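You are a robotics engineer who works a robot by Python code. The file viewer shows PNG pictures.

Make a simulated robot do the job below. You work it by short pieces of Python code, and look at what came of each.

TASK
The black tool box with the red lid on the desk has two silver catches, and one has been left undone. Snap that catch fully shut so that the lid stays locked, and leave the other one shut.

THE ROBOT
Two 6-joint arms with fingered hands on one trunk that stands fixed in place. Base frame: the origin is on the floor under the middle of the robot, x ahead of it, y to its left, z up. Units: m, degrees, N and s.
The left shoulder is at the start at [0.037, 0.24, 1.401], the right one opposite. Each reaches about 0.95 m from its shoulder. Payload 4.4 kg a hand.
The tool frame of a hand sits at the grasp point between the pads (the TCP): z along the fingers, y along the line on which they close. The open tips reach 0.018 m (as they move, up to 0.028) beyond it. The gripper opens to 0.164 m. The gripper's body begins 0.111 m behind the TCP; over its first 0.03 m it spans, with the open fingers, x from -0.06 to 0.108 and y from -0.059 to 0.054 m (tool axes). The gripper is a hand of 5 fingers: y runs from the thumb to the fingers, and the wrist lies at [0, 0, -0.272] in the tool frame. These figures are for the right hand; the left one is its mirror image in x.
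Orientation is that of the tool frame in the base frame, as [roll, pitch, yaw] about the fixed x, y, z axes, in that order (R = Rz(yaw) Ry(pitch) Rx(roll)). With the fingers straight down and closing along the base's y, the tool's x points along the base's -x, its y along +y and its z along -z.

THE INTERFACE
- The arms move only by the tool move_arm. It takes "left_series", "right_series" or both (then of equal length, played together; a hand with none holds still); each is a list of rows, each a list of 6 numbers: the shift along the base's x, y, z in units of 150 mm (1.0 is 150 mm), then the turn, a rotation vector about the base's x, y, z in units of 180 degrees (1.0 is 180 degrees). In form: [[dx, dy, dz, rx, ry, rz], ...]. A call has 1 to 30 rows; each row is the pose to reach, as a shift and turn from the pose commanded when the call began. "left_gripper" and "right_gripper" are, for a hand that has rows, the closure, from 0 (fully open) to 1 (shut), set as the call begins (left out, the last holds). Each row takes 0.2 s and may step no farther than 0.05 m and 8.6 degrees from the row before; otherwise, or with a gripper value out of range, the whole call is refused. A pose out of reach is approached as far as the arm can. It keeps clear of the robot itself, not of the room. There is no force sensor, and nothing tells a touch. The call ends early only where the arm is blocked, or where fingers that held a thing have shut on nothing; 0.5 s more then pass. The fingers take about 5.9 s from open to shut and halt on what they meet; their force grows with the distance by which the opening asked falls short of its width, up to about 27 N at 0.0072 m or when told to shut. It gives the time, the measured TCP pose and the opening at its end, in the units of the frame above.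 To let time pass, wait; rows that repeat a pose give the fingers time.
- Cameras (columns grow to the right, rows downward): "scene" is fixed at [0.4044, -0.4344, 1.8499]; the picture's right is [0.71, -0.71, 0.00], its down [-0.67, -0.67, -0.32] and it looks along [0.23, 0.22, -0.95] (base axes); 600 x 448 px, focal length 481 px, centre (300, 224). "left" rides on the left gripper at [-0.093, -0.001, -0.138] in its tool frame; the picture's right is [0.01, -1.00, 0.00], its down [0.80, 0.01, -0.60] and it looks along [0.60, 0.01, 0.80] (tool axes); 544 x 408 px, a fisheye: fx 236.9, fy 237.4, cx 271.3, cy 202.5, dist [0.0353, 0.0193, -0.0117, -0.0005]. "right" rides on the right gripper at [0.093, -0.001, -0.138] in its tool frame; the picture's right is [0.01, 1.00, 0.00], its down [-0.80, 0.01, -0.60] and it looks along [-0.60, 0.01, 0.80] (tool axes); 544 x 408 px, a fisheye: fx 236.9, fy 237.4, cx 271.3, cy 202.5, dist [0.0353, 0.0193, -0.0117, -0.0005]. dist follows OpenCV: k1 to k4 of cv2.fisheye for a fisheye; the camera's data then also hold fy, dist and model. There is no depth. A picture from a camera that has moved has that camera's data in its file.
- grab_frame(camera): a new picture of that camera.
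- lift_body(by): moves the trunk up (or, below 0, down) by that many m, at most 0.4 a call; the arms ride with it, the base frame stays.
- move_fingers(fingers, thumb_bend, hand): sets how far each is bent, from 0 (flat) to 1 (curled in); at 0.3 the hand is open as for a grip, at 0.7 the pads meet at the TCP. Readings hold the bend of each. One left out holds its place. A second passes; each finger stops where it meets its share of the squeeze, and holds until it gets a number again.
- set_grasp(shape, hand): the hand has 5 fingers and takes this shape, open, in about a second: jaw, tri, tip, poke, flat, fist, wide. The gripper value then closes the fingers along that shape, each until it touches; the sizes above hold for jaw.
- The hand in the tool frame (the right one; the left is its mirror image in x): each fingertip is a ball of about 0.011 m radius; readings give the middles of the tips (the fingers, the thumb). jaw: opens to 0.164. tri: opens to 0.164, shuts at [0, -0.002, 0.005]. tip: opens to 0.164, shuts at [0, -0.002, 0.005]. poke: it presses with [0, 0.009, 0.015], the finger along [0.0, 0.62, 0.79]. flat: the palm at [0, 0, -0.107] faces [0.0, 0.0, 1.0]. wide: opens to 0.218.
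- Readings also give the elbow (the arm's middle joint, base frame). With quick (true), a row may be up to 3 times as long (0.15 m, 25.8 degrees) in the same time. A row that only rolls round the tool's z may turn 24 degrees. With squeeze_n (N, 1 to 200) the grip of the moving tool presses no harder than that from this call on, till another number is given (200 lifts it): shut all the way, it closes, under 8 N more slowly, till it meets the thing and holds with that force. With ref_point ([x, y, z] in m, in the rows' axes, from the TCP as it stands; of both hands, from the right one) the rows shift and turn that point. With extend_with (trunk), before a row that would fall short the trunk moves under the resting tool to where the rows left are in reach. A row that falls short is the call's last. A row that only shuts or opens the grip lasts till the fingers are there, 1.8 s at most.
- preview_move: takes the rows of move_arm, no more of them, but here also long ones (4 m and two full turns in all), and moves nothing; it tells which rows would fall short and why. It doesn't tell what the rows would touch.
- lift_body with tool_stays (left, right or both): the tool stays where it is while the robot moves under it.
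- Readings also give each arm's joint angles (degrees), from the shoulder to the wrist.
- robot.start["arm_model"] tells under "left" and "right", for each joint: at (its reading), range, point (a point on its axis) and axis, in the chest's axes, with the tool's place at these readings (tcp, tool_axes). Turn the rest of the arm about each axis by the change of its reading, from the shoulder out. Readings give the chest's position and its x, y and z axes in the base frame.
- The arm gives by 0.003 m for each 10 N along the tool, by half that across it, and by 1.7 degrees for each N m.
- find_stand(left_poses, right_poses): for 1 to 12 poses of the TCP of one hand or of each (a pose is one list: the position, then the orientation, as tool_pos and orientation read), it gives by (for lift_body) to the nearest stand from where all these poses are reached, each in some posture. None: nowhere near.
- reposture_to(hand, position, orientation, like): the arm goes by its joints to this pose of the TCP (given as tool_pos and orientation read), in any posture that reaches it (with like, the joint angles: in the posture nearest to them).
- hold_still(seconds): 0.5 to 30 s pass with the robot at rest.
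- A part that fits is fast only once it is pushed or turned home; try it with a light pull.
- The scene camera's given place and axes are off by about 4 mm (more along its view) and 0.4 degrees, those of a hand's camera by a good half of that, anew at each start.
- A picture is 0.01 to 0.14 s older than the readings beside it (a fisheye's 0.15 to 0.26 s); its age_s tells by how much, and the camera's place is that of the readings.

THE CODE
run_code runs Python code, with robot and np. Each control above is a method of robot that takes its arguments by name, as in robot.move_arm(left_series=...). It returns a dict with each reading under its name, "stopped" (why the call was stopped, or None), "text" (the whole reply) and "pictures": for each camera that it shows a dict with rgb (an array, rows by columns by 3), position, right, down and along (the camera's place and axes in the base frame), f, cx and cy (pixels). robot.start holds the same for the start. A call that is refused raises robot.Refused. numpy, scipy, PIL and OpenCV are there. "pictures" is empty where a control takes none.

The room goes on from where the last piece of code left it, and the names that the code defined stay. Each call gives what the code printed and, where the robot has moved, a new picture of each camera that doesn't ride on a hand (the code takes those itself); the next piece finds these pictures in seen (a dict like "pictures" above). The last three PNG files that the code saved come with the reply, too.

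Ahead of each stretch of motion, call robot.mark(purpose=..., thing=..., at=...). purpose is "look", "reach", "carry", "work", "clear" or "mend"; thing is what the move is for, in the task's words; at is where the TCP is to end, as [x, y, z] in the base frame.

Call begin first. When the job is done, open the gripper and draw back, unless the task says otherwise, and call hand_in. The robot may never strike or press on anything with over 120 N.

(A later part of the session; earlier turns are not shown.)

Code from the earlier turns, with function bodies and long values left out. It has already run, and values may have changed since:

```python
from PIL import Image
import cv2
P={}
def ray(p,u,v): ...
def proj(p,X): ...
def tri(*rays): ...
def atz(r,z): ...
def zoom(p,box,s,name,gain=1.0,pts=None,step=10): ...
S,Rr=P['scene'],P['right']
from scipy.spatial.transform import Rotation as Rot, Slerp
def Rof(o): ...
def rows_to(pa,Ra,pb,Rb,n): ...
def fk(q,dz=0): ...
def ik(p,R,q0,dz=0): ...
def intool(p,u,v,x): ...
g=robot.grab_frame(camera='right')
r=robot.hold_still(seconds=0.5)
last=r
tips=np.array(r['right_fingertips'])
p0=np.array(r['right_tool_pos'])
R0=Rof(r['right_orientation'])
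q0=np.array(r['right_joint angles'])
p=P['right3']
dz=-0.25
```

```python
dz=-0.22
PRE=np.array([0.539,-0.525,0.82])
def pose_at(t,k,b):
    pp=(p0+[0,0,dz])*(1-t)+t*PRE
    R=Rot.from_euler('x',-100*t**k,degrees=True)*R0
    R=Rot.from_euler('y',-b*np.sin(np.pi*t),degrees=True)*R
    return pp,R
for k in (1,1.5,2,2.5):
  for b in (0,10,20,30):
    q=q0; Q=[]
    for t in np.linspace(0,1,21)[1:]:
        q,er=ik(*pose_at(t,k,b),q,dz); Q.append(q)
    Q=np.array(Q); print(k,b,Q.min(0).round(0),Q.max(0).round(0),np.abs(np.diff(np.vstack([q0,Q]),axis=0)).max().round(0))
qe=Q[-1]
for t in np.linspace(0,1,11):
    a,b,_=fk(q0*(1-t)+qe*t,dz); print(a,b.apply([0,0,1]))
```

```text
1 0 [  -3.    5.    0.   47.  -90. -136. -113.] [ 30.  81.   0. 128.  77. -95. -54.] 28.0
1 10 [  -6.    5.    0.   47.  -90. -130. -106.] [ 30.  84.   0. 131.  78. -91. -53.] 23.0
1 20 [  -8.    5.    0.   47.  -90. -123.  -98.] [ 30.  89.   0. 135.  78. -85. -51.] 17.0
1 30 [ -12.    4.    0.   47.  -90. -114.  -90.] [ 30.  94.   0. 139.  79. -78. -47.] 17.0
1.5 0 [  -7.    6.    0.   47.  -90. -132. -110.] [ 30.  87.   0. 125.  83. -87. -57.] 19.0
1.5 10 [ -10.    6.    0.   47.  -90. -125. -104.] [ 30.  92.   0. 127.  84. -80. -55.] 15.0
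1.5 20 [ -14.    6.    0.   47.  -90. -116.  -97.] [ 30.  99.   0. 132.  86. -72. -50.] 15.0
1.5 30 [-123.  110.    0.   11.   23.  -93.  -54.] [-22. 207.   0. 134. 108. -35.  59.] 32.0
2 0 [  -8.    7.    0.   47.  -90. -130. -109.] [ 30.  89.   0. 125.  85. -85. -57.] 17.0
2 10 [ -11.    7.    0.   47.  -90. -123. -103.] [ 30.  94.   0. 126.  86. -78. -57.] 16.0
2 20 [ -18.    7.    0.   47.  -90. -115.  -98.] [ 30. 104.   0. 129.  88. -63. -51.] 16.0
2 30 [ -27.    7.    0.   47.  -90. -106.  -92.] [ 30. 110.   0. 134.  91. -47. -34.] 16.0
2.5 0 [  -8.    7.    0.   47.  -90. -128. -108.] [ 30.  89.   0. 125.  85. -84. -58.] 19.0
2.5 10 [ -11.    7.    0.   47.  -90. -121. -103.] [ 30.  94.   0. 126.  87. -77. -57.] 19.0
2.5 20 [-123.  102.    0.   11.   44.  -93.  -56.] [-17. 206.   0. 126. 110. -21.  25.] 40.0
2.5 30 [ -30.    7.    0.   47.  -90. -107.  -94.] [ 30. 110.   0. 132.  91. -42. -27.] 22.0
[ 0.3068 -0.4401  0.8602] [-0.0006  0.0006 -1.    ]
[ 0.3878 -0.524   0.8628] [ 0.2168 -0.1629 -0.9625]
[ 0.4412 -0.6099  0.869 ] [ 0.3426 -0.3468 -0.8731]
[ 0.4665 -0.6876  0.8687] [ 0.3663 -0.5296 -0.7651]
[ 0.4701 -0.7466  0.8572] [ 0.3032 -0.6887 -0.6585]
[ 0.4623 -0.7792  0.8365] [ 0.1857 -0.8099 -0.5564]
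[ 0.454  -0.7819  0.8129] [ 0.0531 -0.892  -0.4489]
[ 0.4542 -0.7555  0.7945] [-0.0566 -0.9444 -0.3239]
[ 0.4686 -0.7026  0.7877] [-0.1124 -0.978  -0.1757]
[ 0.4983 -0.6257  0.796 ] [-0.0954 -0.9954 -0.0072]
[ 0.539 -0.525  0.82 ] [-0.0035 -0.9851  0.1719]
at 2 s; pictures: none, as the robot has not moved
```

```python
def ik(p,R,q0,dz=0):
    idx=[0,1,3,4,5,6]; q=np.array(q0,float).copy()
    def f(q):
        a,b,_=fk(q,dz); return np.r_[a-p,0.3*(b*R.inv()).as_rotvec()]
    for it in range(40):
        e=f(q)
        if np.linalg.norm(e)<1e-5: break
        J=np.array([(f(q+0.01*np.eye(7)[i])-e)/0.01 for i in idx]).T
        d=-np.linalg.solve(J.T@J+1e-9*np.eye(6),J.T@e); d*=min(1,4/np.abs(d).max()); q[idx]+=d
    return q,np.linalg.norm(f(q))
def pose_at(t,k,b,m):
    pp=(p0+[0,0,dz])*(1-t)+t*PRE
    R=Rot.from_euler('x',-100*t**k,degrees=True)*R0
    R=Rot.from_euler('y',-b*np.sin(np.pi*t**m),degrees=True)*R
    return pp,R
for k in (1,1.25,1.5):
  for b in (25,30,35):
   for m in (0.75,1):
    q=q0; Q=[]; tot=0; Rp=R0; mx=0
    for t in np.linspace(0,1,25)[1:]:
        pp,R=pose_at(t,k,b,m); q,er=ik(pp,R,q,dz); Q.append(q); a=np.degrees((R*Rp.inv()).magnitude()); tot+=a; mx=max(mx,a); Rp=R
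    Q=np.array(Q); print(k,b,m,Q.min(0).round(0),Q.max(0).round(0),np.abs(np.diff(np.vstack([q0,Q]),axis=0)).max().round(0),round(tot),round(mx,1))
```

```text
1 25 0.75 [ -22.    5.    0.   47.  -90. -115.  -96.] [ 30. 108.   0. 140.  82. -60. -39.] 18.0 115 8.3
1 25 1 [ -10.    5.    0.   47.  -90. -118.  -94.] [ 30.  92.   0. 137.  80. -81. -49.] 14.0 114 5.3
1 30 0.75 [ -23.    5.    0.   47.  -90. -110.  -92.] [ 30. 107.   0. 142.  81. -60. -31.] 21.0 121 9.5
1 30 1 [ -12.    4.    0.   47.  -90. -114.  -90.] [ 30.  95.   0. 139.  81. -77. -46.] 14.0 119 5.7
1 35 0.75 [ -26.    4.    0.   47.  -90. -104.  -88.] [ 30. 109.   0. 144.  81. -58. -25.] 19.0 127 10.8
1 35 1 [ -14.    4.    0.   47.  -90. -110.  -86.] [ 30.  98.   0. 141.  81. -74. -44.] 14.0 125 6.2
1.25 25 0.75 [ -25.    6.    0.   47.  -90. -113.  -96.] [ 30. 112.   0. 138.  85. -52. -33.] 19.0 117 7.4
1.25 25 1 [ -14.    6.    0.   47.  -90. -114.  -94.] [ 30.  99.   0. 136.  85. -72. -47.] 13.0 115 6.1
1.25 30 0.75 [-122.  108.    0.   13.   21.  -93.  -49.] [-21. 207.   0. 139. 108. -37.  60.] 25.0 123 8.8
1.25 30 1 [ -19.    6.    0.   47.  -90. -109.  -90.] [ 30. 106.   0. 138.  87. -62. -43.] 12.0 121 6.5
1.25 35 0.75 [ -32.    6.    0.   47.  -90. -102.  -90.] [ 30. 114.   0. 142.  85. -51. -12.] 29.0 130 10.2
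1.25 35 1 [-122.  107.    0.   12.   20.  -93.  -53.] [-20. 208.   0. 137. 107. -39.  69.] 24.0 127 6.9
1.5 25 0.75 [ -26.    6.    0.   47.  -90. -113.  -97.] [ 30. 114.   0. 136.  89. -52. -31.] 18.0 119 7.2
1.5 25 1 [ -20.    6.    0.   47.  -90. -112.  -94.] [ 30. 107.   0. 135.  88. -60. -46.] 12.0 116 7.0
1.5 30 0.75 [ -28.    6.    0.   47.  -90. -108.  -94.] [ 30. 113.   0. 138.  87. -52. -25.] 19.0 125 8.6
1.5 30 1 [-125.  108.    0.    7.   23.  -94.  -54.] [-20. 207.   0. 134. 108. -35.  59.] 32.0 122 7.3
1.5 35 0.75 [ -33.    6.    0.   47.  -90. -103.  -91.] [ 30. 113.   0. 140.  83. -47. -13.] 22.0 132 10.0
1.5 35 1 [ -27.    6.    0.   47.  -90. -101.  -87.] [ 30. 113.   0. 139.  89. -51. -29.] 14.0 129 7.7
at 2 s; pictures: none, as the robot has not moved
```

```python
RW=Rot.from_euler('x',-100,degrees=True)*Rof([180,0,180])
def pose_at(t,pa,Ra):
    sx=1-(1-t)**1.3
    pp=pa+(PRE-pa)*np.array([sx,t,t])
    R=Rot.from_rotvec((RW*Ra.inv()).as_rotvec()*t**1.05)*Ra
    return pp,Rot.from_euler('y',-31*np.sin(np.pi*t),degrees=True)*R
def mkrows(poses,pa,Ra): return [[float(v) for v in list((np.array(pp)-pa)/0.15)+list((R*Ra.inv()).as_rotvec()/np.pi)] for pp,R in poses]
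u=np.linspace(0,1,23)[1:]; ts=0.6*u+0.4*(3*u**2-2*u**3)
q=q0;Q=[]
for t in ts:
    q,er=ik(*pose_at(t,p0+[0,0,dz],R0),q,dz); Q.append(q)
Q=np.array(Q); print(Q.min(0).round(0),Q.max(0).round(0),np.abs(np.diff(np.vstack([q0,Q]),axis=0)).max())
assert Q[:,5].min()>-112 and Q[:,3].max()<142
def show(r): print({k:v for k,v in r.items() if k.startswith('right') or k in('time','stopped','chest position')})
robot.mark(purpose='reach',thing='the undone silver catch of the tool box',at=[float(v) for v in PRE])
r=robot.lift_body(by=dz); show(r); print(r['chest axes'])
pa=np.array(r['right_tool_pos']); Ra=Rof(r['right_orientation'])
rows=mkrows([pose_at(t,pa,Ra) for t in ts],pa,Ra)
pv=robot.preview_move(right_series=rows); print(pv['text'])
if 'every row is in reach' in pv['text']:
    r=robot.move_arm(right_series=rows); show(r)
```

```text
[ -12.    5.    0.   47.  -90. -112.  -88.] [ 30.  96.   0. 137.  84. -76. -48.] 16.509588872172642
{'stopped': None, 'time': 5.4, 'right_tool_pos': [0.3118, -0.4425, 0.8463], 'right_orientation': [179.9, -1.9, 180.0], 'right_gripper_width': 0.0002, 'right_shape': 'poke', 'right_bend': [0.77, 0.7], 'right_fingertips': [[0.0429, 0.0094, -0.0325], [0.0142, 0.0087, -0.0315], [-0.0138, 0.0082, -0.0316], [-0.043, 0.0087, -0.0318], [0.0, -0.0005, 0.0043]], 'right_joint angles': [-19.1, 108.8, 0.0, 127.9, 93.2, -63.0, -55.3], 'right_elbow': [0.0621, -0.5808, 1.276], 'chest position': [0.02, -0.0027, 1.1725]}
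[[0.9988, 0.0001, -0.0494], [0.0, 1.0, 0.0023], [0.0494, -0.0023, 0.9988]]
every row is in reach
right fingertips at the last pose, as now bent (base frame): [[0.491, -0.496, 0.809], [0.52, -0.496, 0.809], [0.548, -0.496, 0.809], [0.577, -0.496, 0.809], [0.534, -0.53, 0.825]]
{'stopped': None, 'time': 10.9, 'right_tool_pos': [0.5343, -0.5264, 0.8233], 'right_orientation': [-80.0, -0.1, 179.8], 'right_gripper_width': 0.0002, 'right_shape': 'poke', 'right_bend': [0.77, 0.7], 'right_fingertips': [[0.0429, 0.0094, -0.0325], [0.0142, 0.0087, -0.0315], [-0.0138, 0.0082, -0.0316], [-0.043, 0.0087, -0.0318], [0.0005, 0.0001, 0.004]], 'right_joint angles': [26.8, 7.4, 0.0, 57.3, -91.0, -95.2, -81.1], 'right_elbow': [0.211, -0.2716, 0.8646], "right joints allow a turn about the tool's z of": [250.0, -90.0], 'chest position': [0.02, 0.0, 1.1714]}
at 11 s; pictures: scene
```

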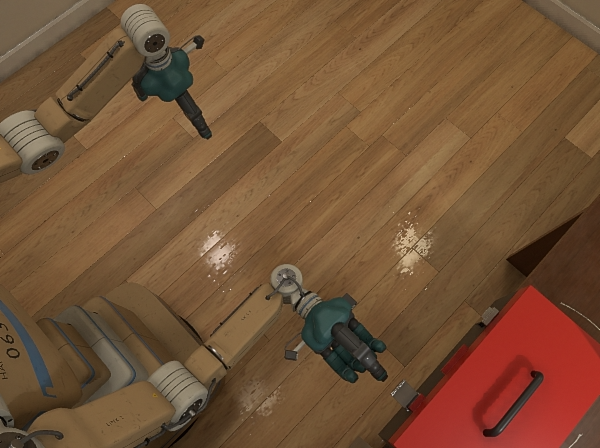

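```python
last=r
p=robot.grab_frame(camera='right')['pictures']['right']; P['r4']=p
print({k:v for k,v in p.items() if k!='rgb'})
Image.fromarray(p['rgb']).resize((1088,816),Image.LANCZOS).save('r.png')
for X in [(0.52,-0.608,0.848),(0.52,-0.571,0.842),(0.558,-0.571,0.842),(0.52,-0.605,0.882),(0.745,-0.601,0.884)]: print(X,proj(p,X))
zoom(p,(190,90,290,200),10,'a.png',1.6)
P['s4']=seen['scene']
zoom(P['s4'],(340,335,450,440),9,'b.png',1.4)
```

```text
{'position': array([ 0.4414, -0.3888,  0.8017]), 'right': array([-0.0147, -0.1717, -0.985 ]), 'down': array([ 0.8025,  0.5855, -0.114 ]), 'along': array([ 0.5963, -0.7923,  0.1292]), 'f': 236.9, 'cx': 271.3, 'cy': 202.5, 'fy': 237.4, 'dist': array([ 0.0353,  0.0193, -0.0117, -0.0005]), 'model': 'fisheye', 'age_s': 0.166}
(0.52, -0.608, 0.848) [262.0224 130.6198]
(0.52, -0.571, 0.842) [259.9692 145.2991]
(0.558, -0.571, 0.842) [260.3793 183.3694]
(0.52, -0.605, 0.882) [228.2761 129.8619]
(0.745, -0.601, 0.884) [239.9869 272.8173]
at 11 s; pictures: r.png, a.png, b.png
```

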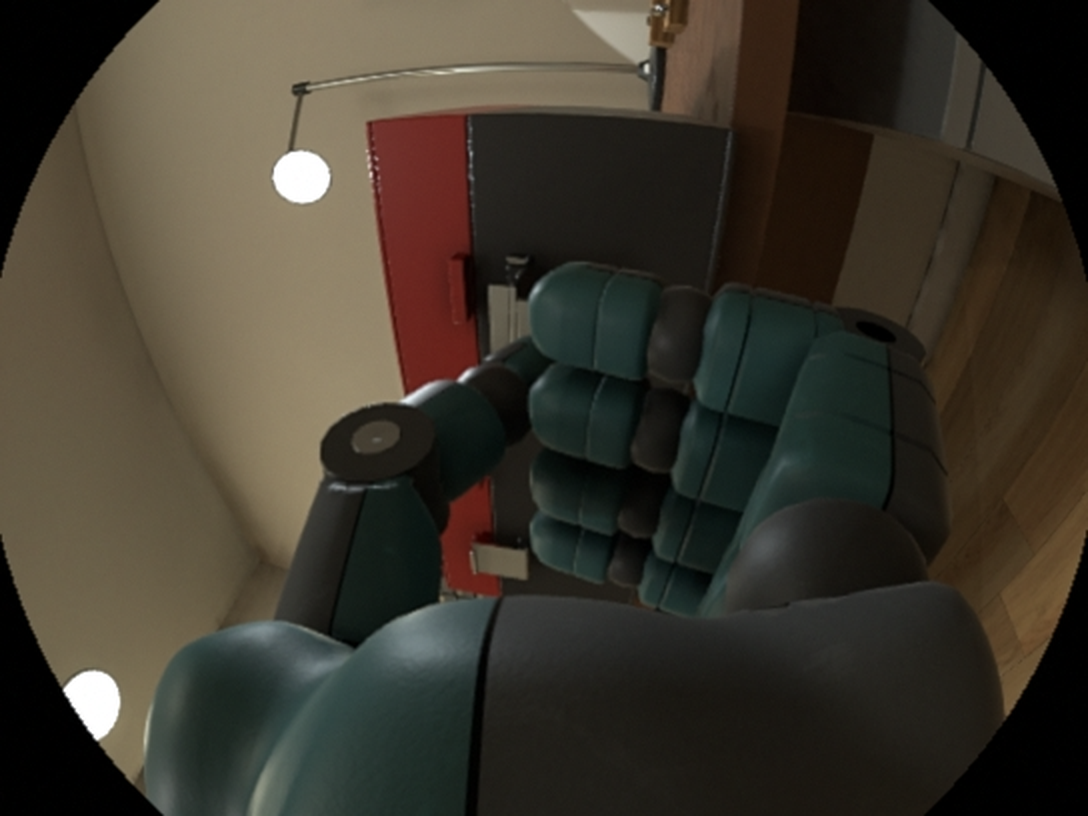

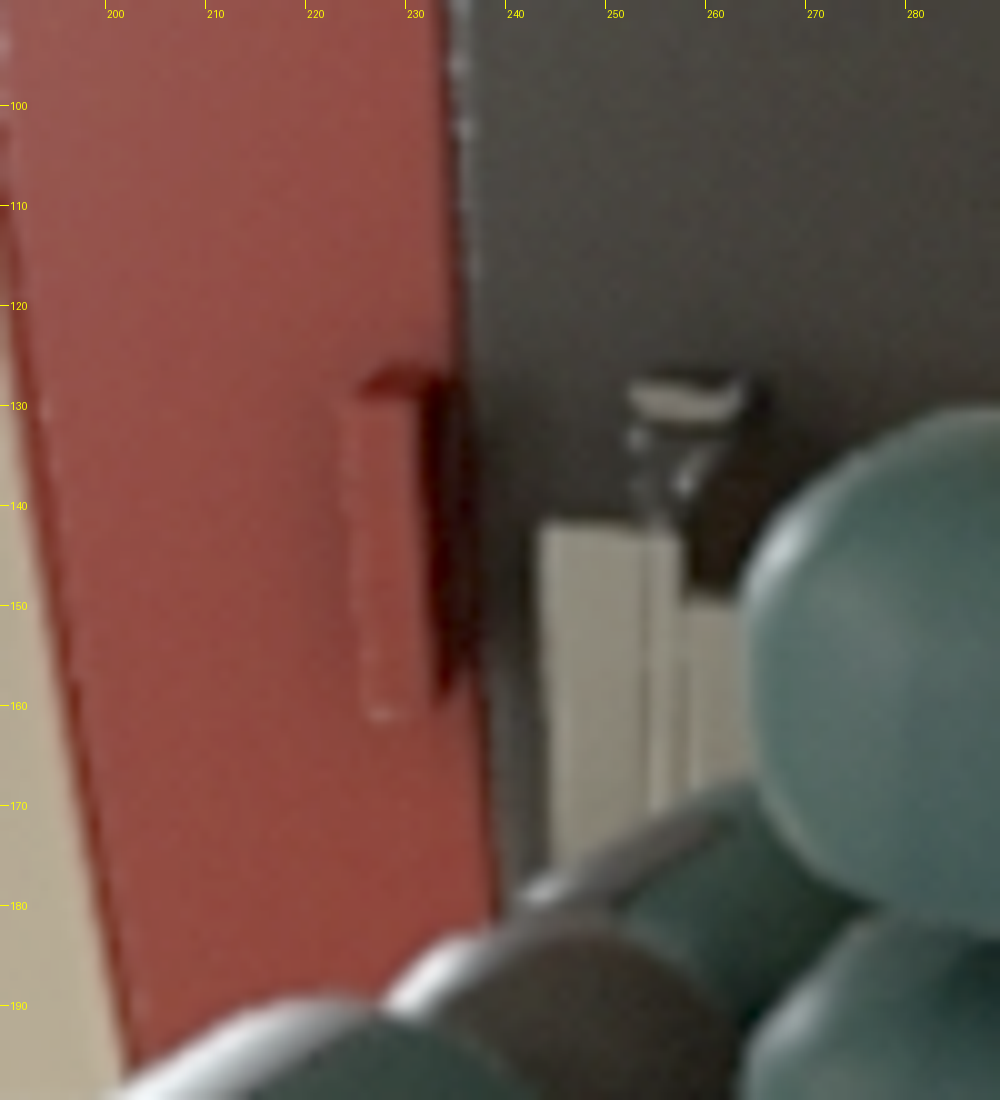

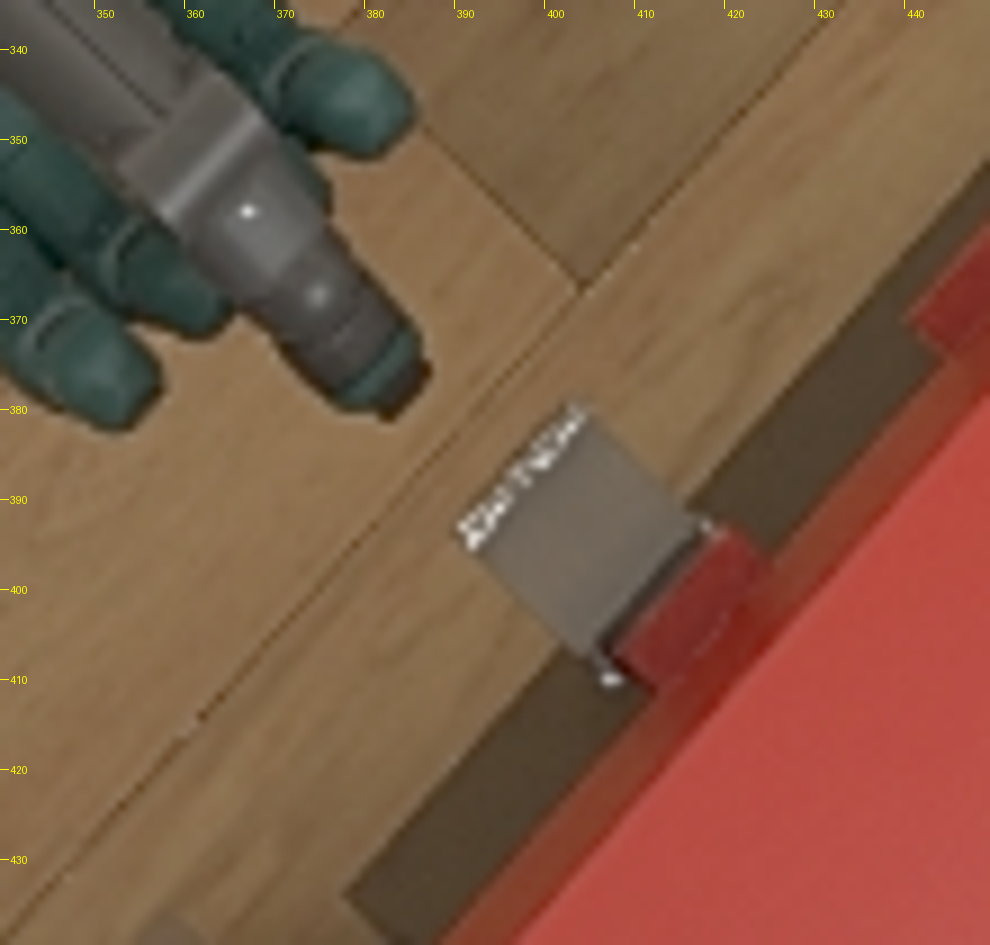

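```python
H=P['r4']
T={'keeper near top front':((407.3,407),(186.5,222.3),(224.3,129.3)),
'keeper far top front':((420.3,392.8),(190.5,235.5),(226,161.5)),
'hook tip near':((391.5,394.5),(206.5,212.5),(243.2,141.7)),
'plate near':((390.3,393.3),(208.7,209.3),(255.5,142.7)),
'hinge near':((406,408.5),(189.5,211.5),(258,129.5)),
'box bottom near':((377.5,433.8),(190.7,160.3),(366,63.5)),
'lid bottom near':((387.7,440.3),(173.7,190.5),(233.5,57)),
}
for k,(a,b,c) in T.items():
    print(k,*tri(ray(S,*a),ray(Rr,*b),ray(H,*c)),'| hands',tri(ray(Rr,*b),ray(H,*c))[0],'| s+h',tri(ray(S,*a),ray(H,*c))[0])
pa=np.array(last['right_tool_pos']); Ra=Rof(last['right_orientation'])
tipsw=[pa+Ra.apply(t) for t in last['right_fingertips']]; print(tipsw)
zoom(P['s4'],(340,335,450,440),9,'b.png',1.4,pts=tipsw)
zoom(H,(220,250,280,305),16,'a.png',1.6)
```

```text
keeper near top front [ 0.5187 -0.6043  0.8851] [0.000711216788848217, 0.0014222389212913658, 0.0008509172004541193] | hands [ 0.5183 -0.6043  0.8852] | s+h [ 0.5193 -0.6039  0.8858]
keeper far top front [ 0.5549 -0.6043  0.8857] [0.0010472472946205975, 0.0018858741992321116, 0.0013920391334896868] | hands [ 0.5539 -0.6032  0.8857] | s+h [ 0.5557 -0.6045  0.8871]
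hook tip near [ 0.5176 -0.5712  0.8557] [0.0014948996620258656, 0.0017368443656825645, 0.0009204856969767678] | hands [ 0.5165 -0.5697  0.8558] | s+h [ 0.5183 -0.5723  0.857 ]
plate near [ 0.5181 -0.5695  0.8447] [0.002099645476361194, 0.002022005725456689, 0.0011078614099935423] | hands [ 0.5163 -0.5677  0.8449] | s+h [ 0.5188 -0.571   0.846 ]
hinge near [ 0.519  -0.6089  0.8514] [0.0011452436013162908, 0.001486953934252015, 0.0008742653151249209] | hands [ 0.5182 -0.6076  0.8515] | s+h [ 0.5196 -0.6097  0.8524]
box bottom near [ 0.4492 -0.6185  0.7559] [0.0023792291301064136, 0.0017050592099366949, 0.0011836310757168636] | hands [ 0.4485 -0.6202  0.7556] | s+h [ 0.4495 -0.6169  0.7561]
lid bottom near [ 0.4497 -0.6176  0.8769] [0.0012313107142274396, 0.0010371199493549653, 0.000587421324281336] | hands [ 0.4489 -0.6174  0.8771] | s+h [ 0.4501 -0.6175  0.8775]
[array([ 0.4915, -0.4959,  0.8085]), array([ 0.5202, -0.4968,  0.8093]), array([ 0.5482, -0.4968,  0.8097]), array([ 0.5774, -0.4967,  0.8091]), array([ 0.5338, -0.5304,  0.8239])]
at 11 s; pictures: b.png, a.png
```

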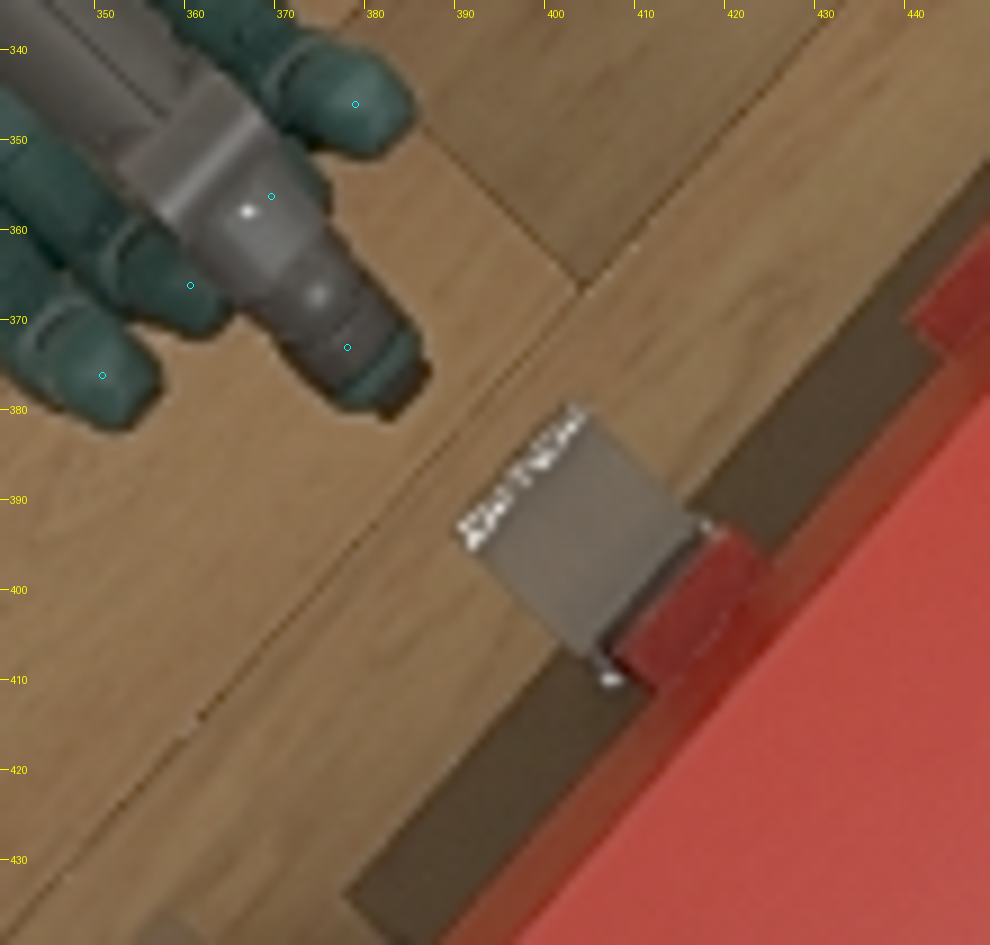

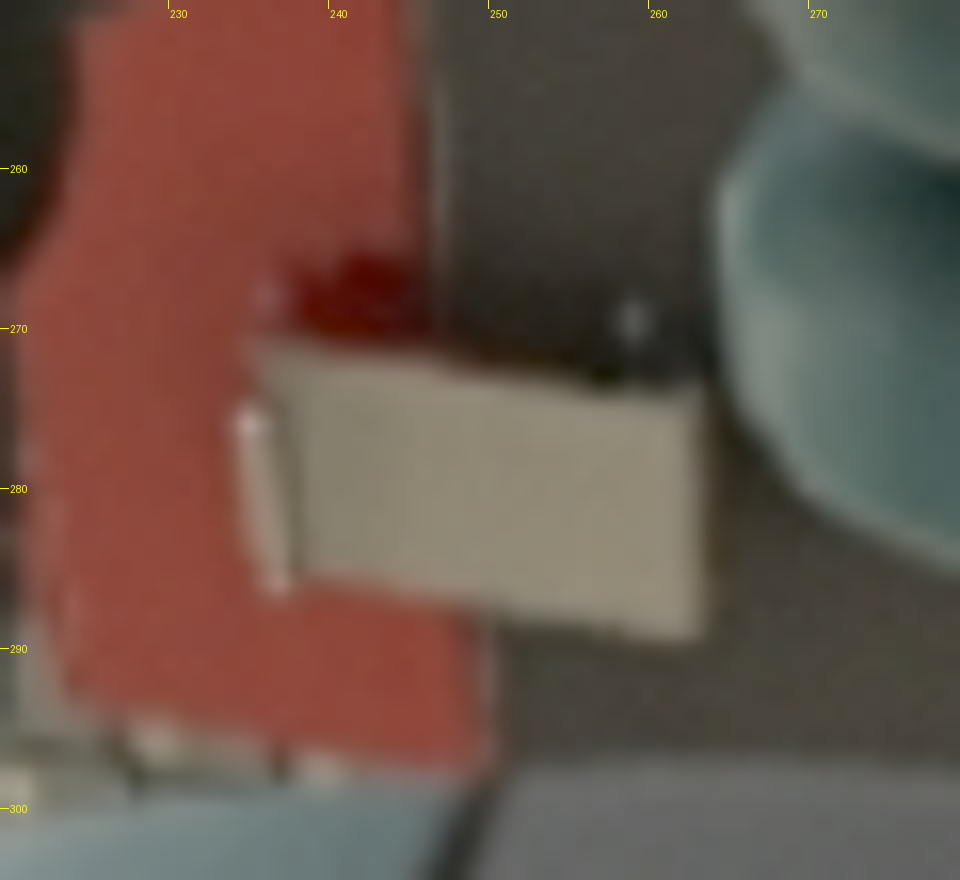

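```python
for k,a,c in [('lip near',(481,315.5),(234.5,276)),('lip far',(489.3,306.3),(236.3,286)),('plate near top',(481,321),(235.5,271))]:
    print(k,*tri(ray(S,*a),ray(H,*c)))
HY,HZ=-0.608,0.8515
def flap(phi,r_,n_):
    a=np.radians(phi); return np.array([HY+r_*np.sin(a)+n_*np.cos(a),HZ+r_*np.cos(a)-n_*np.sin(a)])
for phi in (90,92,95):
    print(phi,[proj(H,[x,*flap(phi,.039,n)]) for x,n in((.518,-.005),(.518,.008),(.523,.008),(.523,.016))])
def centre(phi):
    lip=flap(phi,0.037,0.016)
    el=np.radians(np.interp(phi,[0,50,90],[22,58,61]))
    return lip-0.013*np.array([-np.cos(el),np.sin(el)])
for phi in (95,90,75,60,45,30,20,10,0): print(phi,flap(phi,.037,.016),centre(phi))
```

```text
lip near [ 0.7493 -0.5956  0.892 ] [0.00045319651113786316, 0.0004531965111377052]
lip far [ 0.7761 -0.5955  0.8914] [0.00040134975172367133, 0.000401349751723577]
plate near top [ 0.7418 -0.6016  0.891 ] [0.0006505939835415743, 0.0006505939835413188]
90 [array([242.7005, 142.861 ]), array([257.6844, 143.8791]), array([257.7594, 149.3394]), array([267.0649, 150.0784])]
92 [array([244.2041, 143.0269]), array([259.3494, 143.8586]), array([259.4046, 149.3185]), array([268.7748, 149.9332])]
95 [array([246.5089, 143.2405]), array([261.8429, 143.7896]), array([261.8684, 149.2467]), array([271.301 , 149.6742])]
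95 [-0.5725  0.8323] [-0.5662  0.821 ]
90 [-0.571   0.8355] [-0.5647  0.8241]
75 [-0.5681  0.8456] [-0.5616  0.8344]
60 [-0.568   0.8561] [-0.5612  0.845 ]
45 [-0.5705  0.8663] [-0.563   0.8558]
30 [-0.5756  0.8755] [-0.5662  0.8666]
20 [-0.5803  0.8808] [-0.5698  0.8731]
10 [-0.5858  0.8852] [-0.5745  0.8788]
0 [-0.592   0.8885] [-0.5799  0.8836]
at 11 s; pictures: none, as the robot has not moved
```

```python
TIP=np.array([0.0003,-0.0003,0.004])
pa=np.array(last['right_tool_pos']); Ra=Rof(last['right_orientation'])
off=Ra.apply(TIP); XC=0.5365
way=[(0.5345,-0.538,0.8215),(0.536,-0.550,0.819),(XC,-0.561,0.819),(XC,-0.567,0.823),(XC,-0.567,0.830),(XC,-0.566,0.838),(XC,-0.566,0.846),(XC,-0.567,0.854),(XC,-0.568,0.861),(XC,-0.570,0.867),(XC,-0.573,0.872),(XC,-0.576,0.876),(XC,-0.579,0.879),(XC,-0.582,0.881),(XC,-0.584,0.882),(XC,-0.5855,0.8825)]
poses=[(np.array(w)-off,Ra) for w in way]
rows=mkrows(poses,pa,Ra)
print(robot.preview_move(right_series=rows)['text'])
robot.mark(purpose='work',thing='the undone silver catch of the tool box',at=[float(v) for v in poses[-1][0]])
r=robot.move_arm(right_series=rows); show(r); last=r; cmd=poses[-1][0]; print(cmd)
p=robot.grab_frame(camera='right')['pictures']['right']; P['r5']=p
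P['s5']=robot.grab_frame(camera='scene')['pictures']['scene']
Image.fromarray(p['rgb']).resize((1088,816),Image.LANCZOS).save('r.png')
zoom(p,(210,100,320,220),9,'a.png',1.6)
zoom(P['s5'],(365,345,450,448),10,'b.png',1.4)
```

```text
every row is in reach
right fingertips at the last pose, as now bent (base frame): [[0.494, -0.551, 0.868], [0.523, -0.551, 0.868], [0.551, -0.551, 0.868], [0.58, -0.551, 0.868], [0.537, -0.584, 0.883]]
{'stopped': None, 'time': 14.6, 'right_tool_pos': [0.5357, -0.5796, 0.8793], 'right_orientation': [-80.1, -0.2, 179.7], 'right_gripper_width': 0.0002, 'right_shape': 'poke', 'right_bend': [0.77, 0.7], 'right_fingertips': [[0.0429, 0.0094, -0.0325], [0.0142, 0.0087, -0.0315], [-0.0138, 0.0082, -0.0316], [-0.043, 0.0087, -0.0318], [-0.0003, 0.0009, 0.0036]], 'right_joint angles': [25.0, 14.3, 0.0, 68.2, -85.4, -92.2, -90.3], 'right_elbow': [0.2022, -0.3132, 0.8681], "right joints allow a turn about the tool's z of": [260.0, -80.0], 'chest position': [0.0202, -0.0001, 1.1714]}
[ 0.5368 -0.5816  0.8815]
at 15 s; pictures: scene, r.png, a.png, b.png
```

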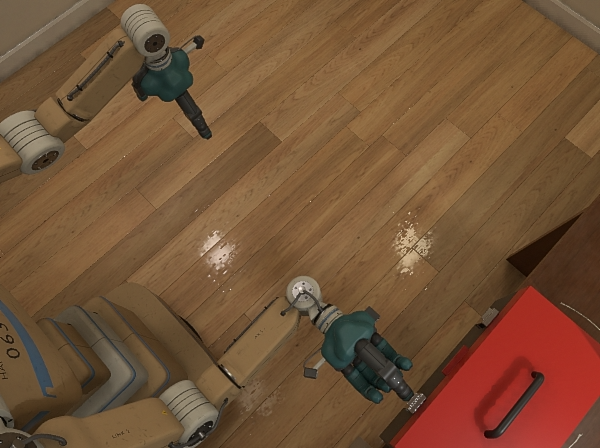

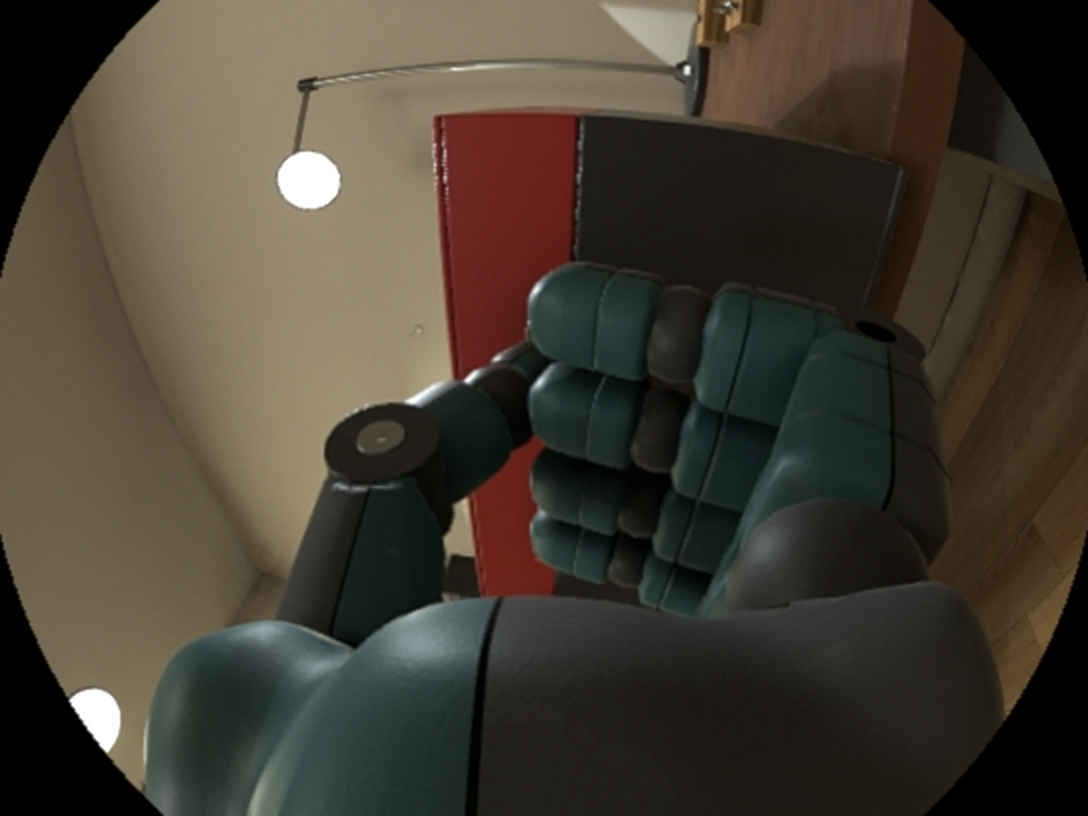

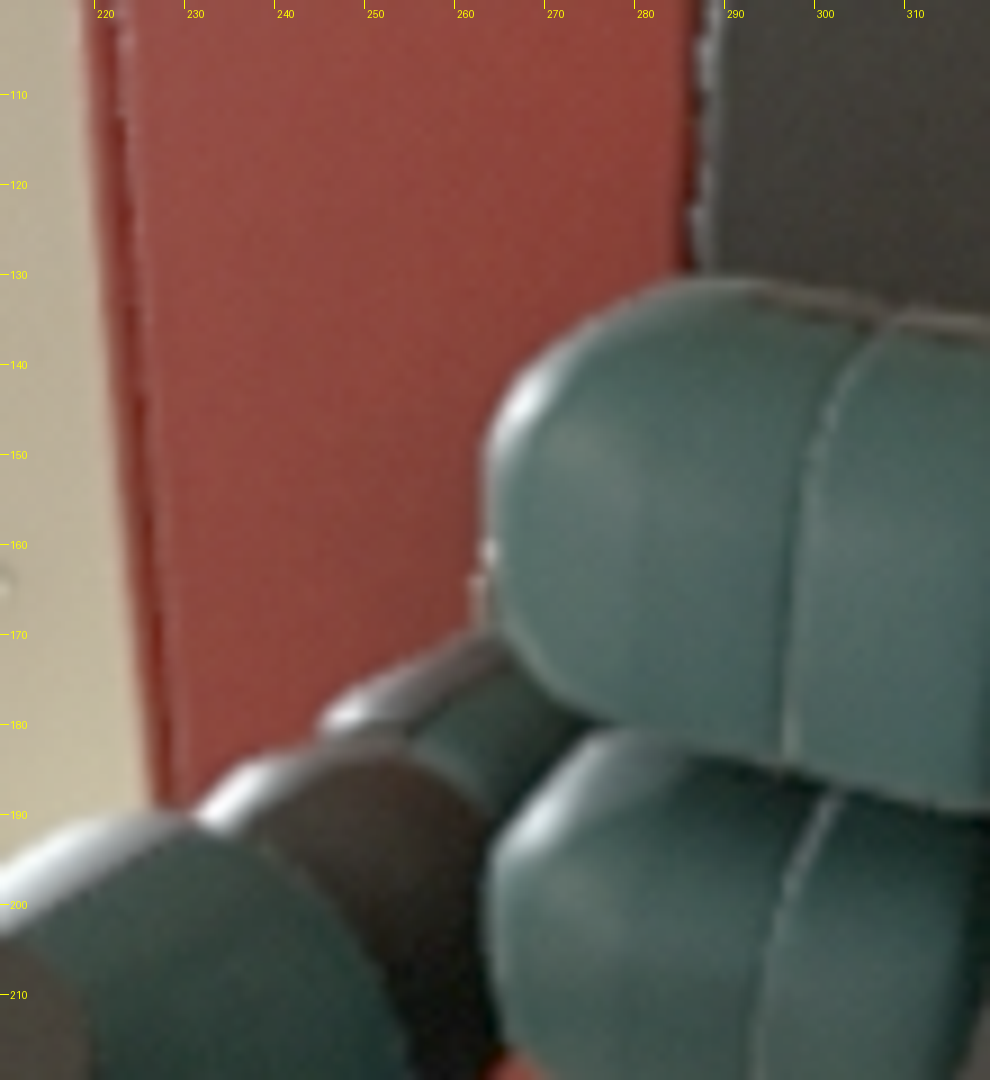

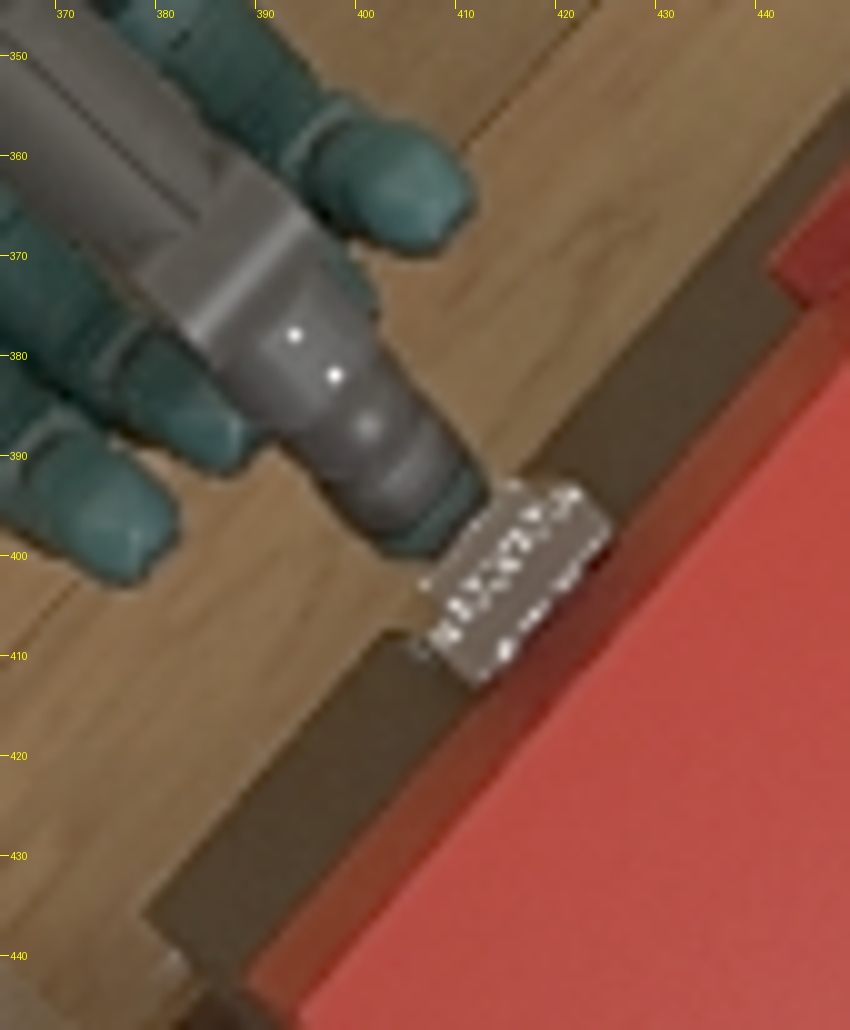

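```python
def rect(p,z,x0,x1,y0,y1,res=0.00025):
    xs=np.arange(x0,x1,res); ys=np.arange(y1,y0,-res)
    X,Y=np.meshgrid(xs,ys); D=np.stack([X,Y,np.full_like(X,z)],-1)-p['position']
    zz=D@p['along']; U=p['cx']+p['f']*(D@p['right'])/zz; V=p['cy']+p['f']*(D@p['down'])/zz
    return cv2.remap(p['rgb'],U.astype(np.float32),V.astype(np.float32),cv2.INTER_CUBIC),xs,ys
def sheet(ps,name):
    ims=[]
    for p in ps:
        im,xs,ys=rect(p,0.891,0.44,0.87,-0.645,-0.565,0.0003)
        ims.append(((im/255.)**(1/1.4)*255).astype(np.uint8))
    Image.fromarray(np.vstack(ims)).save(name)
P['s5b']=seen['scene']
sheet([P['s4'],P['s5'],P['s5b']],'a.png')
def edges(p):
    im,xs,ys=rect(p,0.891,0.44,0.87,-0.645,-0.575,0.00025); im=im.astype(float)
    out=[]
    for xa,xb in [(0.47,0.50),(0.57,0.60),(0.69,0.72),(0.80,0.83)]:
        pr=im[:,(xs>xa)&(xs<xb)].mean(1); red=pr[:,0]-pr[:,1]; g=np.gradient(red)
        m=(ys<-0.62); i=np.argmax(np.gradient(pr[:,0])*m); 
        w=np.gradient(pr[:,0])[i-6:i+7]; out.append(((xa+xb)/2,(w*ys[i-6:i+7]).sum()/w.sum()))
    out=np.array(out); return np.polyfit(out[:,0],out[:,1],1),out
import matplotlib
```

```text
Traceback (most recent call last):
  File "code17", line 23, in <module>
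    import matplotlib
ModuleNotFoundError: No module named 'matplotlib'
at 15 s; pictures: a.png
```

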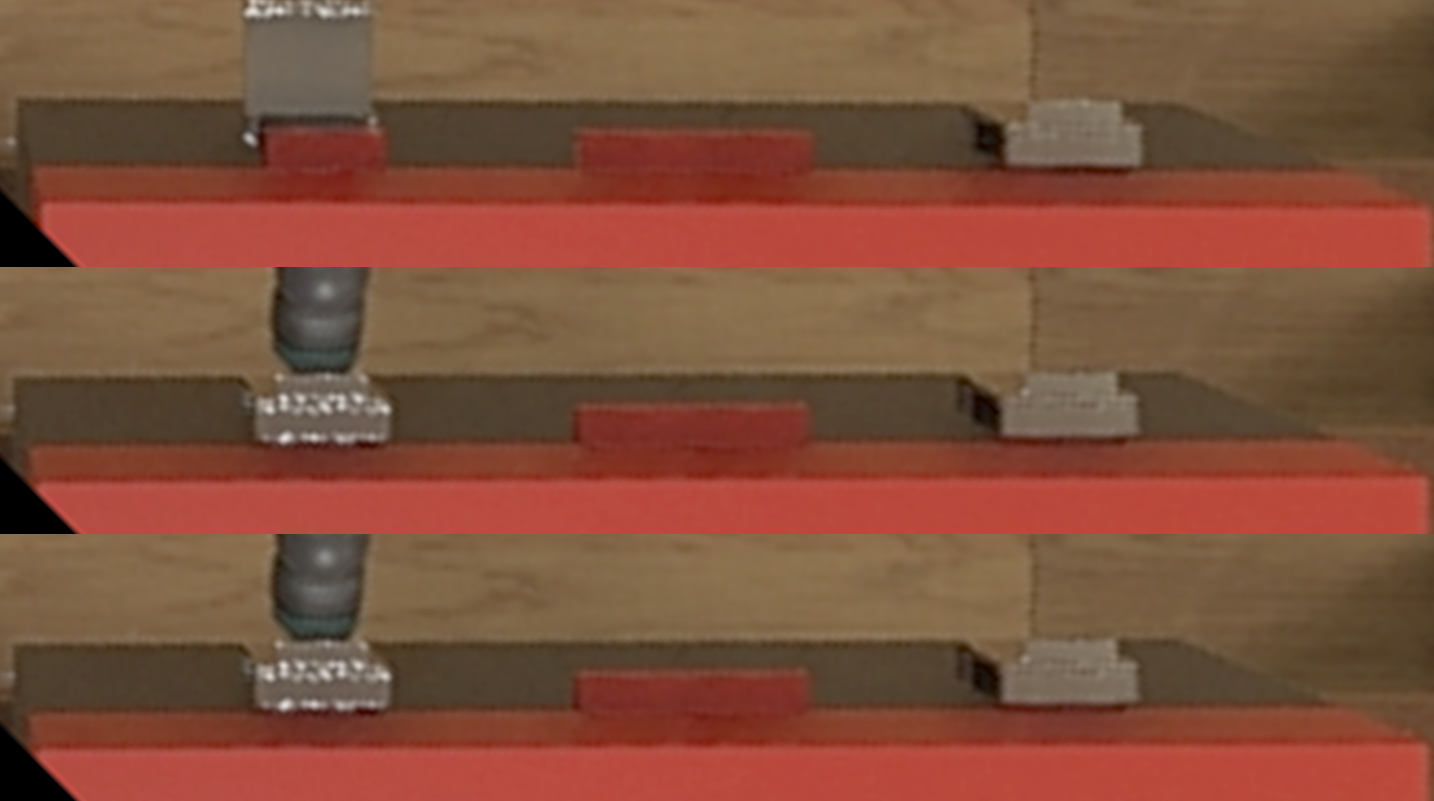

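```python
def profs(p):
    c,o=edges(p); print('lid edge',o[:,1],'yaw',np.degrees(c[0]).round(2))
    im,xs,ys=rect(p,0.891,0.44,0.87,-0.645,-0.575,0.00025); im=im.astype(float)
    res=[]
    for xc in (0.537,0.762):
        pr=im[:,(xs>xc-0.009)&(xs<xc+0.009)].mean(1); d=ys-np.polyval(c,xc)
        res.append(np.array([np.interp(np.arange(4,40)/1000,d[::-1],pr[::-1,k]) for k in range(3)]).T)
    return res
A=profs(P['s4']); B=profs(P['s5b'])
for i,d in enumerate(range(4,40)): print(d,'far0',A[1][i].round(),'far',B[1][i].round(),'near',B[0][i].round(),'near0',A[0][i].round())
```

```text
lid edge [-0.6258 -0.6263 -0.6268 -0.6273] yaw -0.25
lid edge [-0.6295 -0.6291 -0.6287 -0.6283] yaw 0.2
4 far0 [96. 33. 23.] far [97. 33. 24.] near [83. 27. 19.] near0 [99. 21. 13.]
5 far0 [93. 32. 23.] far [94. 33. 24.] near [80. 27. 19.] near0 [98. 21. 13.]
6 far0 [91. 32. 23.] far [92. 32. 23.] near [78. 26. 19.] near0 [96. 20. 12.]
7 far0 [90. 32. 24.] far [90. 32. 23.] near [76. 26. 19.] near0 [94. 19. 11.]
8 far0 [88. 34. 26.] far [89. 33. 24.] near [74. 25. 19.] near0 [92. 18. 11.]
9 far0 [81. 31. 23.] far [84. 31. 23.] near [68. 23. 18.] near0 [92. 21. 15.]
10 far0 [63. 20. 12.] far [72. 24. 17.] near [57. 18. 14.] near0 [94. 25. 20.]
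11 far0 [46. 10.  2.] far [58. 17.  9.] near [52. 21. 17.] near0 [91. 24. 20.]
12 far0 [51. 22. 13.] far [57. 24. 15.] near [85. 62. 58.] near0 [87. 22. 17.]
13 far0 [77. 54. 43.] far [76. 50. 40.] near [129. 111. 107.] near0 [87. 22. 17.]
14 far0 [96. 76. 65.] far [95. 74. 62.] near [114. 100.  94.] near0 [88. 22. 18.]
15 far0 [95. 78. 65.] far [97. 79. 65.] near [79. 66. 58.] near0 [90. 23. 18.]
16 far0 [90. 74. 60.] far [91. 75. 60.] near [72. 60. 50.] near0 [92. 24. 19.]
17 far0 [89. 73. 59.] far [89. 74. 59.] near [76. 63. 53.] near0 [93. 24. 19.]
18 far0 [91. 74. 60.] far [90. 74. 59.] near [77. 64. 54.] near0 [93. 24. 19.]
19 far0 [92. 75. 60.] far [92. 76. 60.] near [74. 61. 51.] near0 [92. 25. 19.]
20 far0 [93. 78. 63.] far [95. 79. 63.] near [81. 69. 59.] near0 [88. 26. 20.]
21 far0 [94. 79. 64.] far [94. 79. 63.] near [108.  97.  88.] near0 [85. 32. 26.]
22 far0 [92. 77. 62.] far [89. 74. 57.] near [130. 120. 112.] near0 [80. 40. 33.]
23 far0 [95. 79. 64.] far [92. 77. 60.] near [116. 107.  98.] near0 [64. 37. 31.]
24 far0 [95. 81. 64.] far [99. 83. 66.] near [111. 102.  94.] near0 [47. 30. 24.]
25 far0 [92. 77. 61.] far [95. 80. 63.] near [131. 122. 113.] near0 [36. 26. 20.]
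26 far0 [95. 80. 63.] far [94. 79. 62.] near [112. 102.  93.] near0 [40. 33. 26.]
27 far0 [98. 83. 66.] far [98. 83. 66.] near [81. 70. 59.] near0 [61. 54. 46.]
28 far0 [98. 83. 65.] far [99. 84. 67.] near [77. 64. 53.] near0 [77. 69. 60.]
29 far0 [99. 84. 66.] far [101.  86.  68.] near [81. 69. 57.] near0 [77. 69. 59.]
30 far0 [104.  89.  70.] far [103.  88.  70.] near [90. 78. 67.] near0 [75. 66. 56.]
31 far0 [109.  92.  71.] far [97. 81. 62.] near [99. 88. 78.] near0 [75. 65. 55.]
32 far0 [99. 79. 58.] far [84. 65. 46.] near [75. 66. 57.] near0 [77. 67. 56.]
33 far0 [87. 64. 42.] far [79. 58. 37.] near [38. 32. 24.] near0 [78. 68. 57.]
34 far0 [86. 62. 38.] far [84. 62. 39.] near [28. 26. 19.] near0 [79. 68. 57.]
35 far0 [89. 64. 39.] far [89. 65. 41.] near [34. 36. 30.] near0 [80. 69. 58.]
36 far0 [89. 63. 38.] far [90. 66. 40.] near [38. 43. 38.] near0 [82. 71. 59.]
37 far0 [88. 62. 37.] far [89. 64. 39.] near [40. 47. 43.] near0 [83. 72. 60.]
38 far0 [90. 64. 39.] far [88. 62. 37.] near [40. 46. 42.] near0 [83. 72. 60.]
39 far0 [92. 67. 41.] far [88. 63. 38.] near [33. 37. 33.] near0 [83. 72. 60.]
at 15 s; pictures: none, as the robot has not moved
```

```python
END=np.array([0.537,-0.47,0.835])
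u=np.linspace(0,1,9)[1:]; s=3*u**2-2*u**3
poses=[(cmd+(END-cmd)*t,Ra) for t in s]
rows=mkrows(poses,cmd,Ra)
pv=robot.preview_move(right_series=rows); print(pv['text'])
assert 'every row is in reach' in pv['text']
robot.mark(purpose='clear',thing='the silver catch of the tool box',at=[float(v) for v in END])
r=robot.move_arm(right_series=rows); show(r); last=r; cmd=END
p=robot.grab_frame(camera='right')['pictures']['right']; P['r6']=p
P['s6']=robot.grab_frame(camera='scene')['pictures']['scene']
Image.fromarray(p['rgb']).resize((1088,816),Image.LANCZOS).save('r.png')
zoom(p,(215,85,305,165),12,'a.png',1.6)
sheet([P['s4'],P['s5'],P['s6']],'b.png')
B=profs(P['s6'])
for i,d in enumerate(range(4,40)): print(d,'far',B[1][i].round(),'near',B[0][i].round())
```

```text
every row is in reach
right fingertips at the last pose, as now bent (base frame): [[0.494, -0.44, 0.821], [0.523, -0.44, 0.821], [0.551, -0.44, 0.821], [0.58, -0.44, 0.821], [0.537, -0.473, 0.834]]
{'stopped': None, 'time': 16.5, 'right_tool_pos': [0.5368, -0.4692, 0.8353], 'right_orientation': [-79.9, -0.1, 179.8], 'right_gripper_width': 0.0002, 'right_shape': 'poke', 'right_bend': [0.77, 0.7], 'right_fingertips': [[0.0429, 0.0094, -0.0325], [0.0142, 0.0087, -0.0315], [-0.0138, 0.0082, -0.0316], [-0.043, 0.0087, -0.0318], [-0.0003, -0.0003, 0.0036]], 'right_joint angles': [27.8, 2.0, 0.0, 58.8, -95.9, -98.2, -83.8], 'right_elbow': [0.2139, -0.2371, 0.8657], "right joints allow a turn about the tool's z of": [250.0, -90.0], 'chest position': [0.0213, 0.0007, 1.1719]}
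lid edge [-0.6303 -0.6297 -0.629  -0.6285] yaw 0.31
4 far [95. 31. 22.] near [87. 28. 19.]
5 far [92. 32. 22.] near [85. 27. 19.]
6 far [90. 31. 22.] near [82. 26. 18.]
7 far [88. 31. 22.] near [81. 26. 19.]
8 far [87. 33. 24.] near [79. 26. 19.]
9 far [81. 31. 23.] near [72. 24. 19.]
10 far [67. 23. 15.] near [61. 19. 15.]
11 far [53. 15.  7.] near [54. 20. 16.]
12 far [53. 22. 13.] near [83. 58. 54.]
13 far [74. 49. 39.] near [136. 118. 113.]
14 far [94. 74. 62.] near [129. 114. 108.]
15 far [97. 79. 66.] near [86. 73. 65.]
16 far [92. 75. 61.] near [72. 59. 50.]
17 far [90. 73. 59.] near [76. 62. 52.]
18 far [90. 74. 59.] near [78. 63. 53.]
19 far [91. 75. 60.] near [75. 62. 51.]
20 far [93. 77. 62.] near [83. 70. 60.]
21 far [93. 77. 62.] near [114. 103.  92.]
22 far [89. 73. 58.] near [133. 123. 113.]
23 far [93. 78. 62.] near [112. 103.  93.]
24 far [97. 82. 66.] near [110. 101.  91.]
25 far [94. 79. 62.] near [137. 128. 118.]
26 far [95. 80. 63.] near [120. 110. 100.]
27 far [99. 84. 67.] near [86. 75. 64.]
28 far [100.  85.  68.] near [79. 68. 56.]
29 far [102.  86.  69.] near [83. 71. 58.]
30 far [105.  89.  72.] near [94. 81. 67.]
31 far [98. 81. 63.] near [111.  96.  80.]
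32 far [81. 62. 43.] near [106.  88.  69.]
33 far [76. 55. 35.] near [93. 72. 50.]
34 far [84. 61. 39.] near [95. 71. 46.]
35 far [89. 65. 41.] near [99. 73. 47.]
36 far [90. 66. 40.] near [99. 73. 45.]
37 far [89. 64. 39.] near [97. 70. 43.]
38 far [88. 63. 37.] near [95. 68. 41.]
39 far [87. 63. 36.] near [95. 68. 41.]
at 17 s; pictures: scene, r.png, a.png, b.png
```

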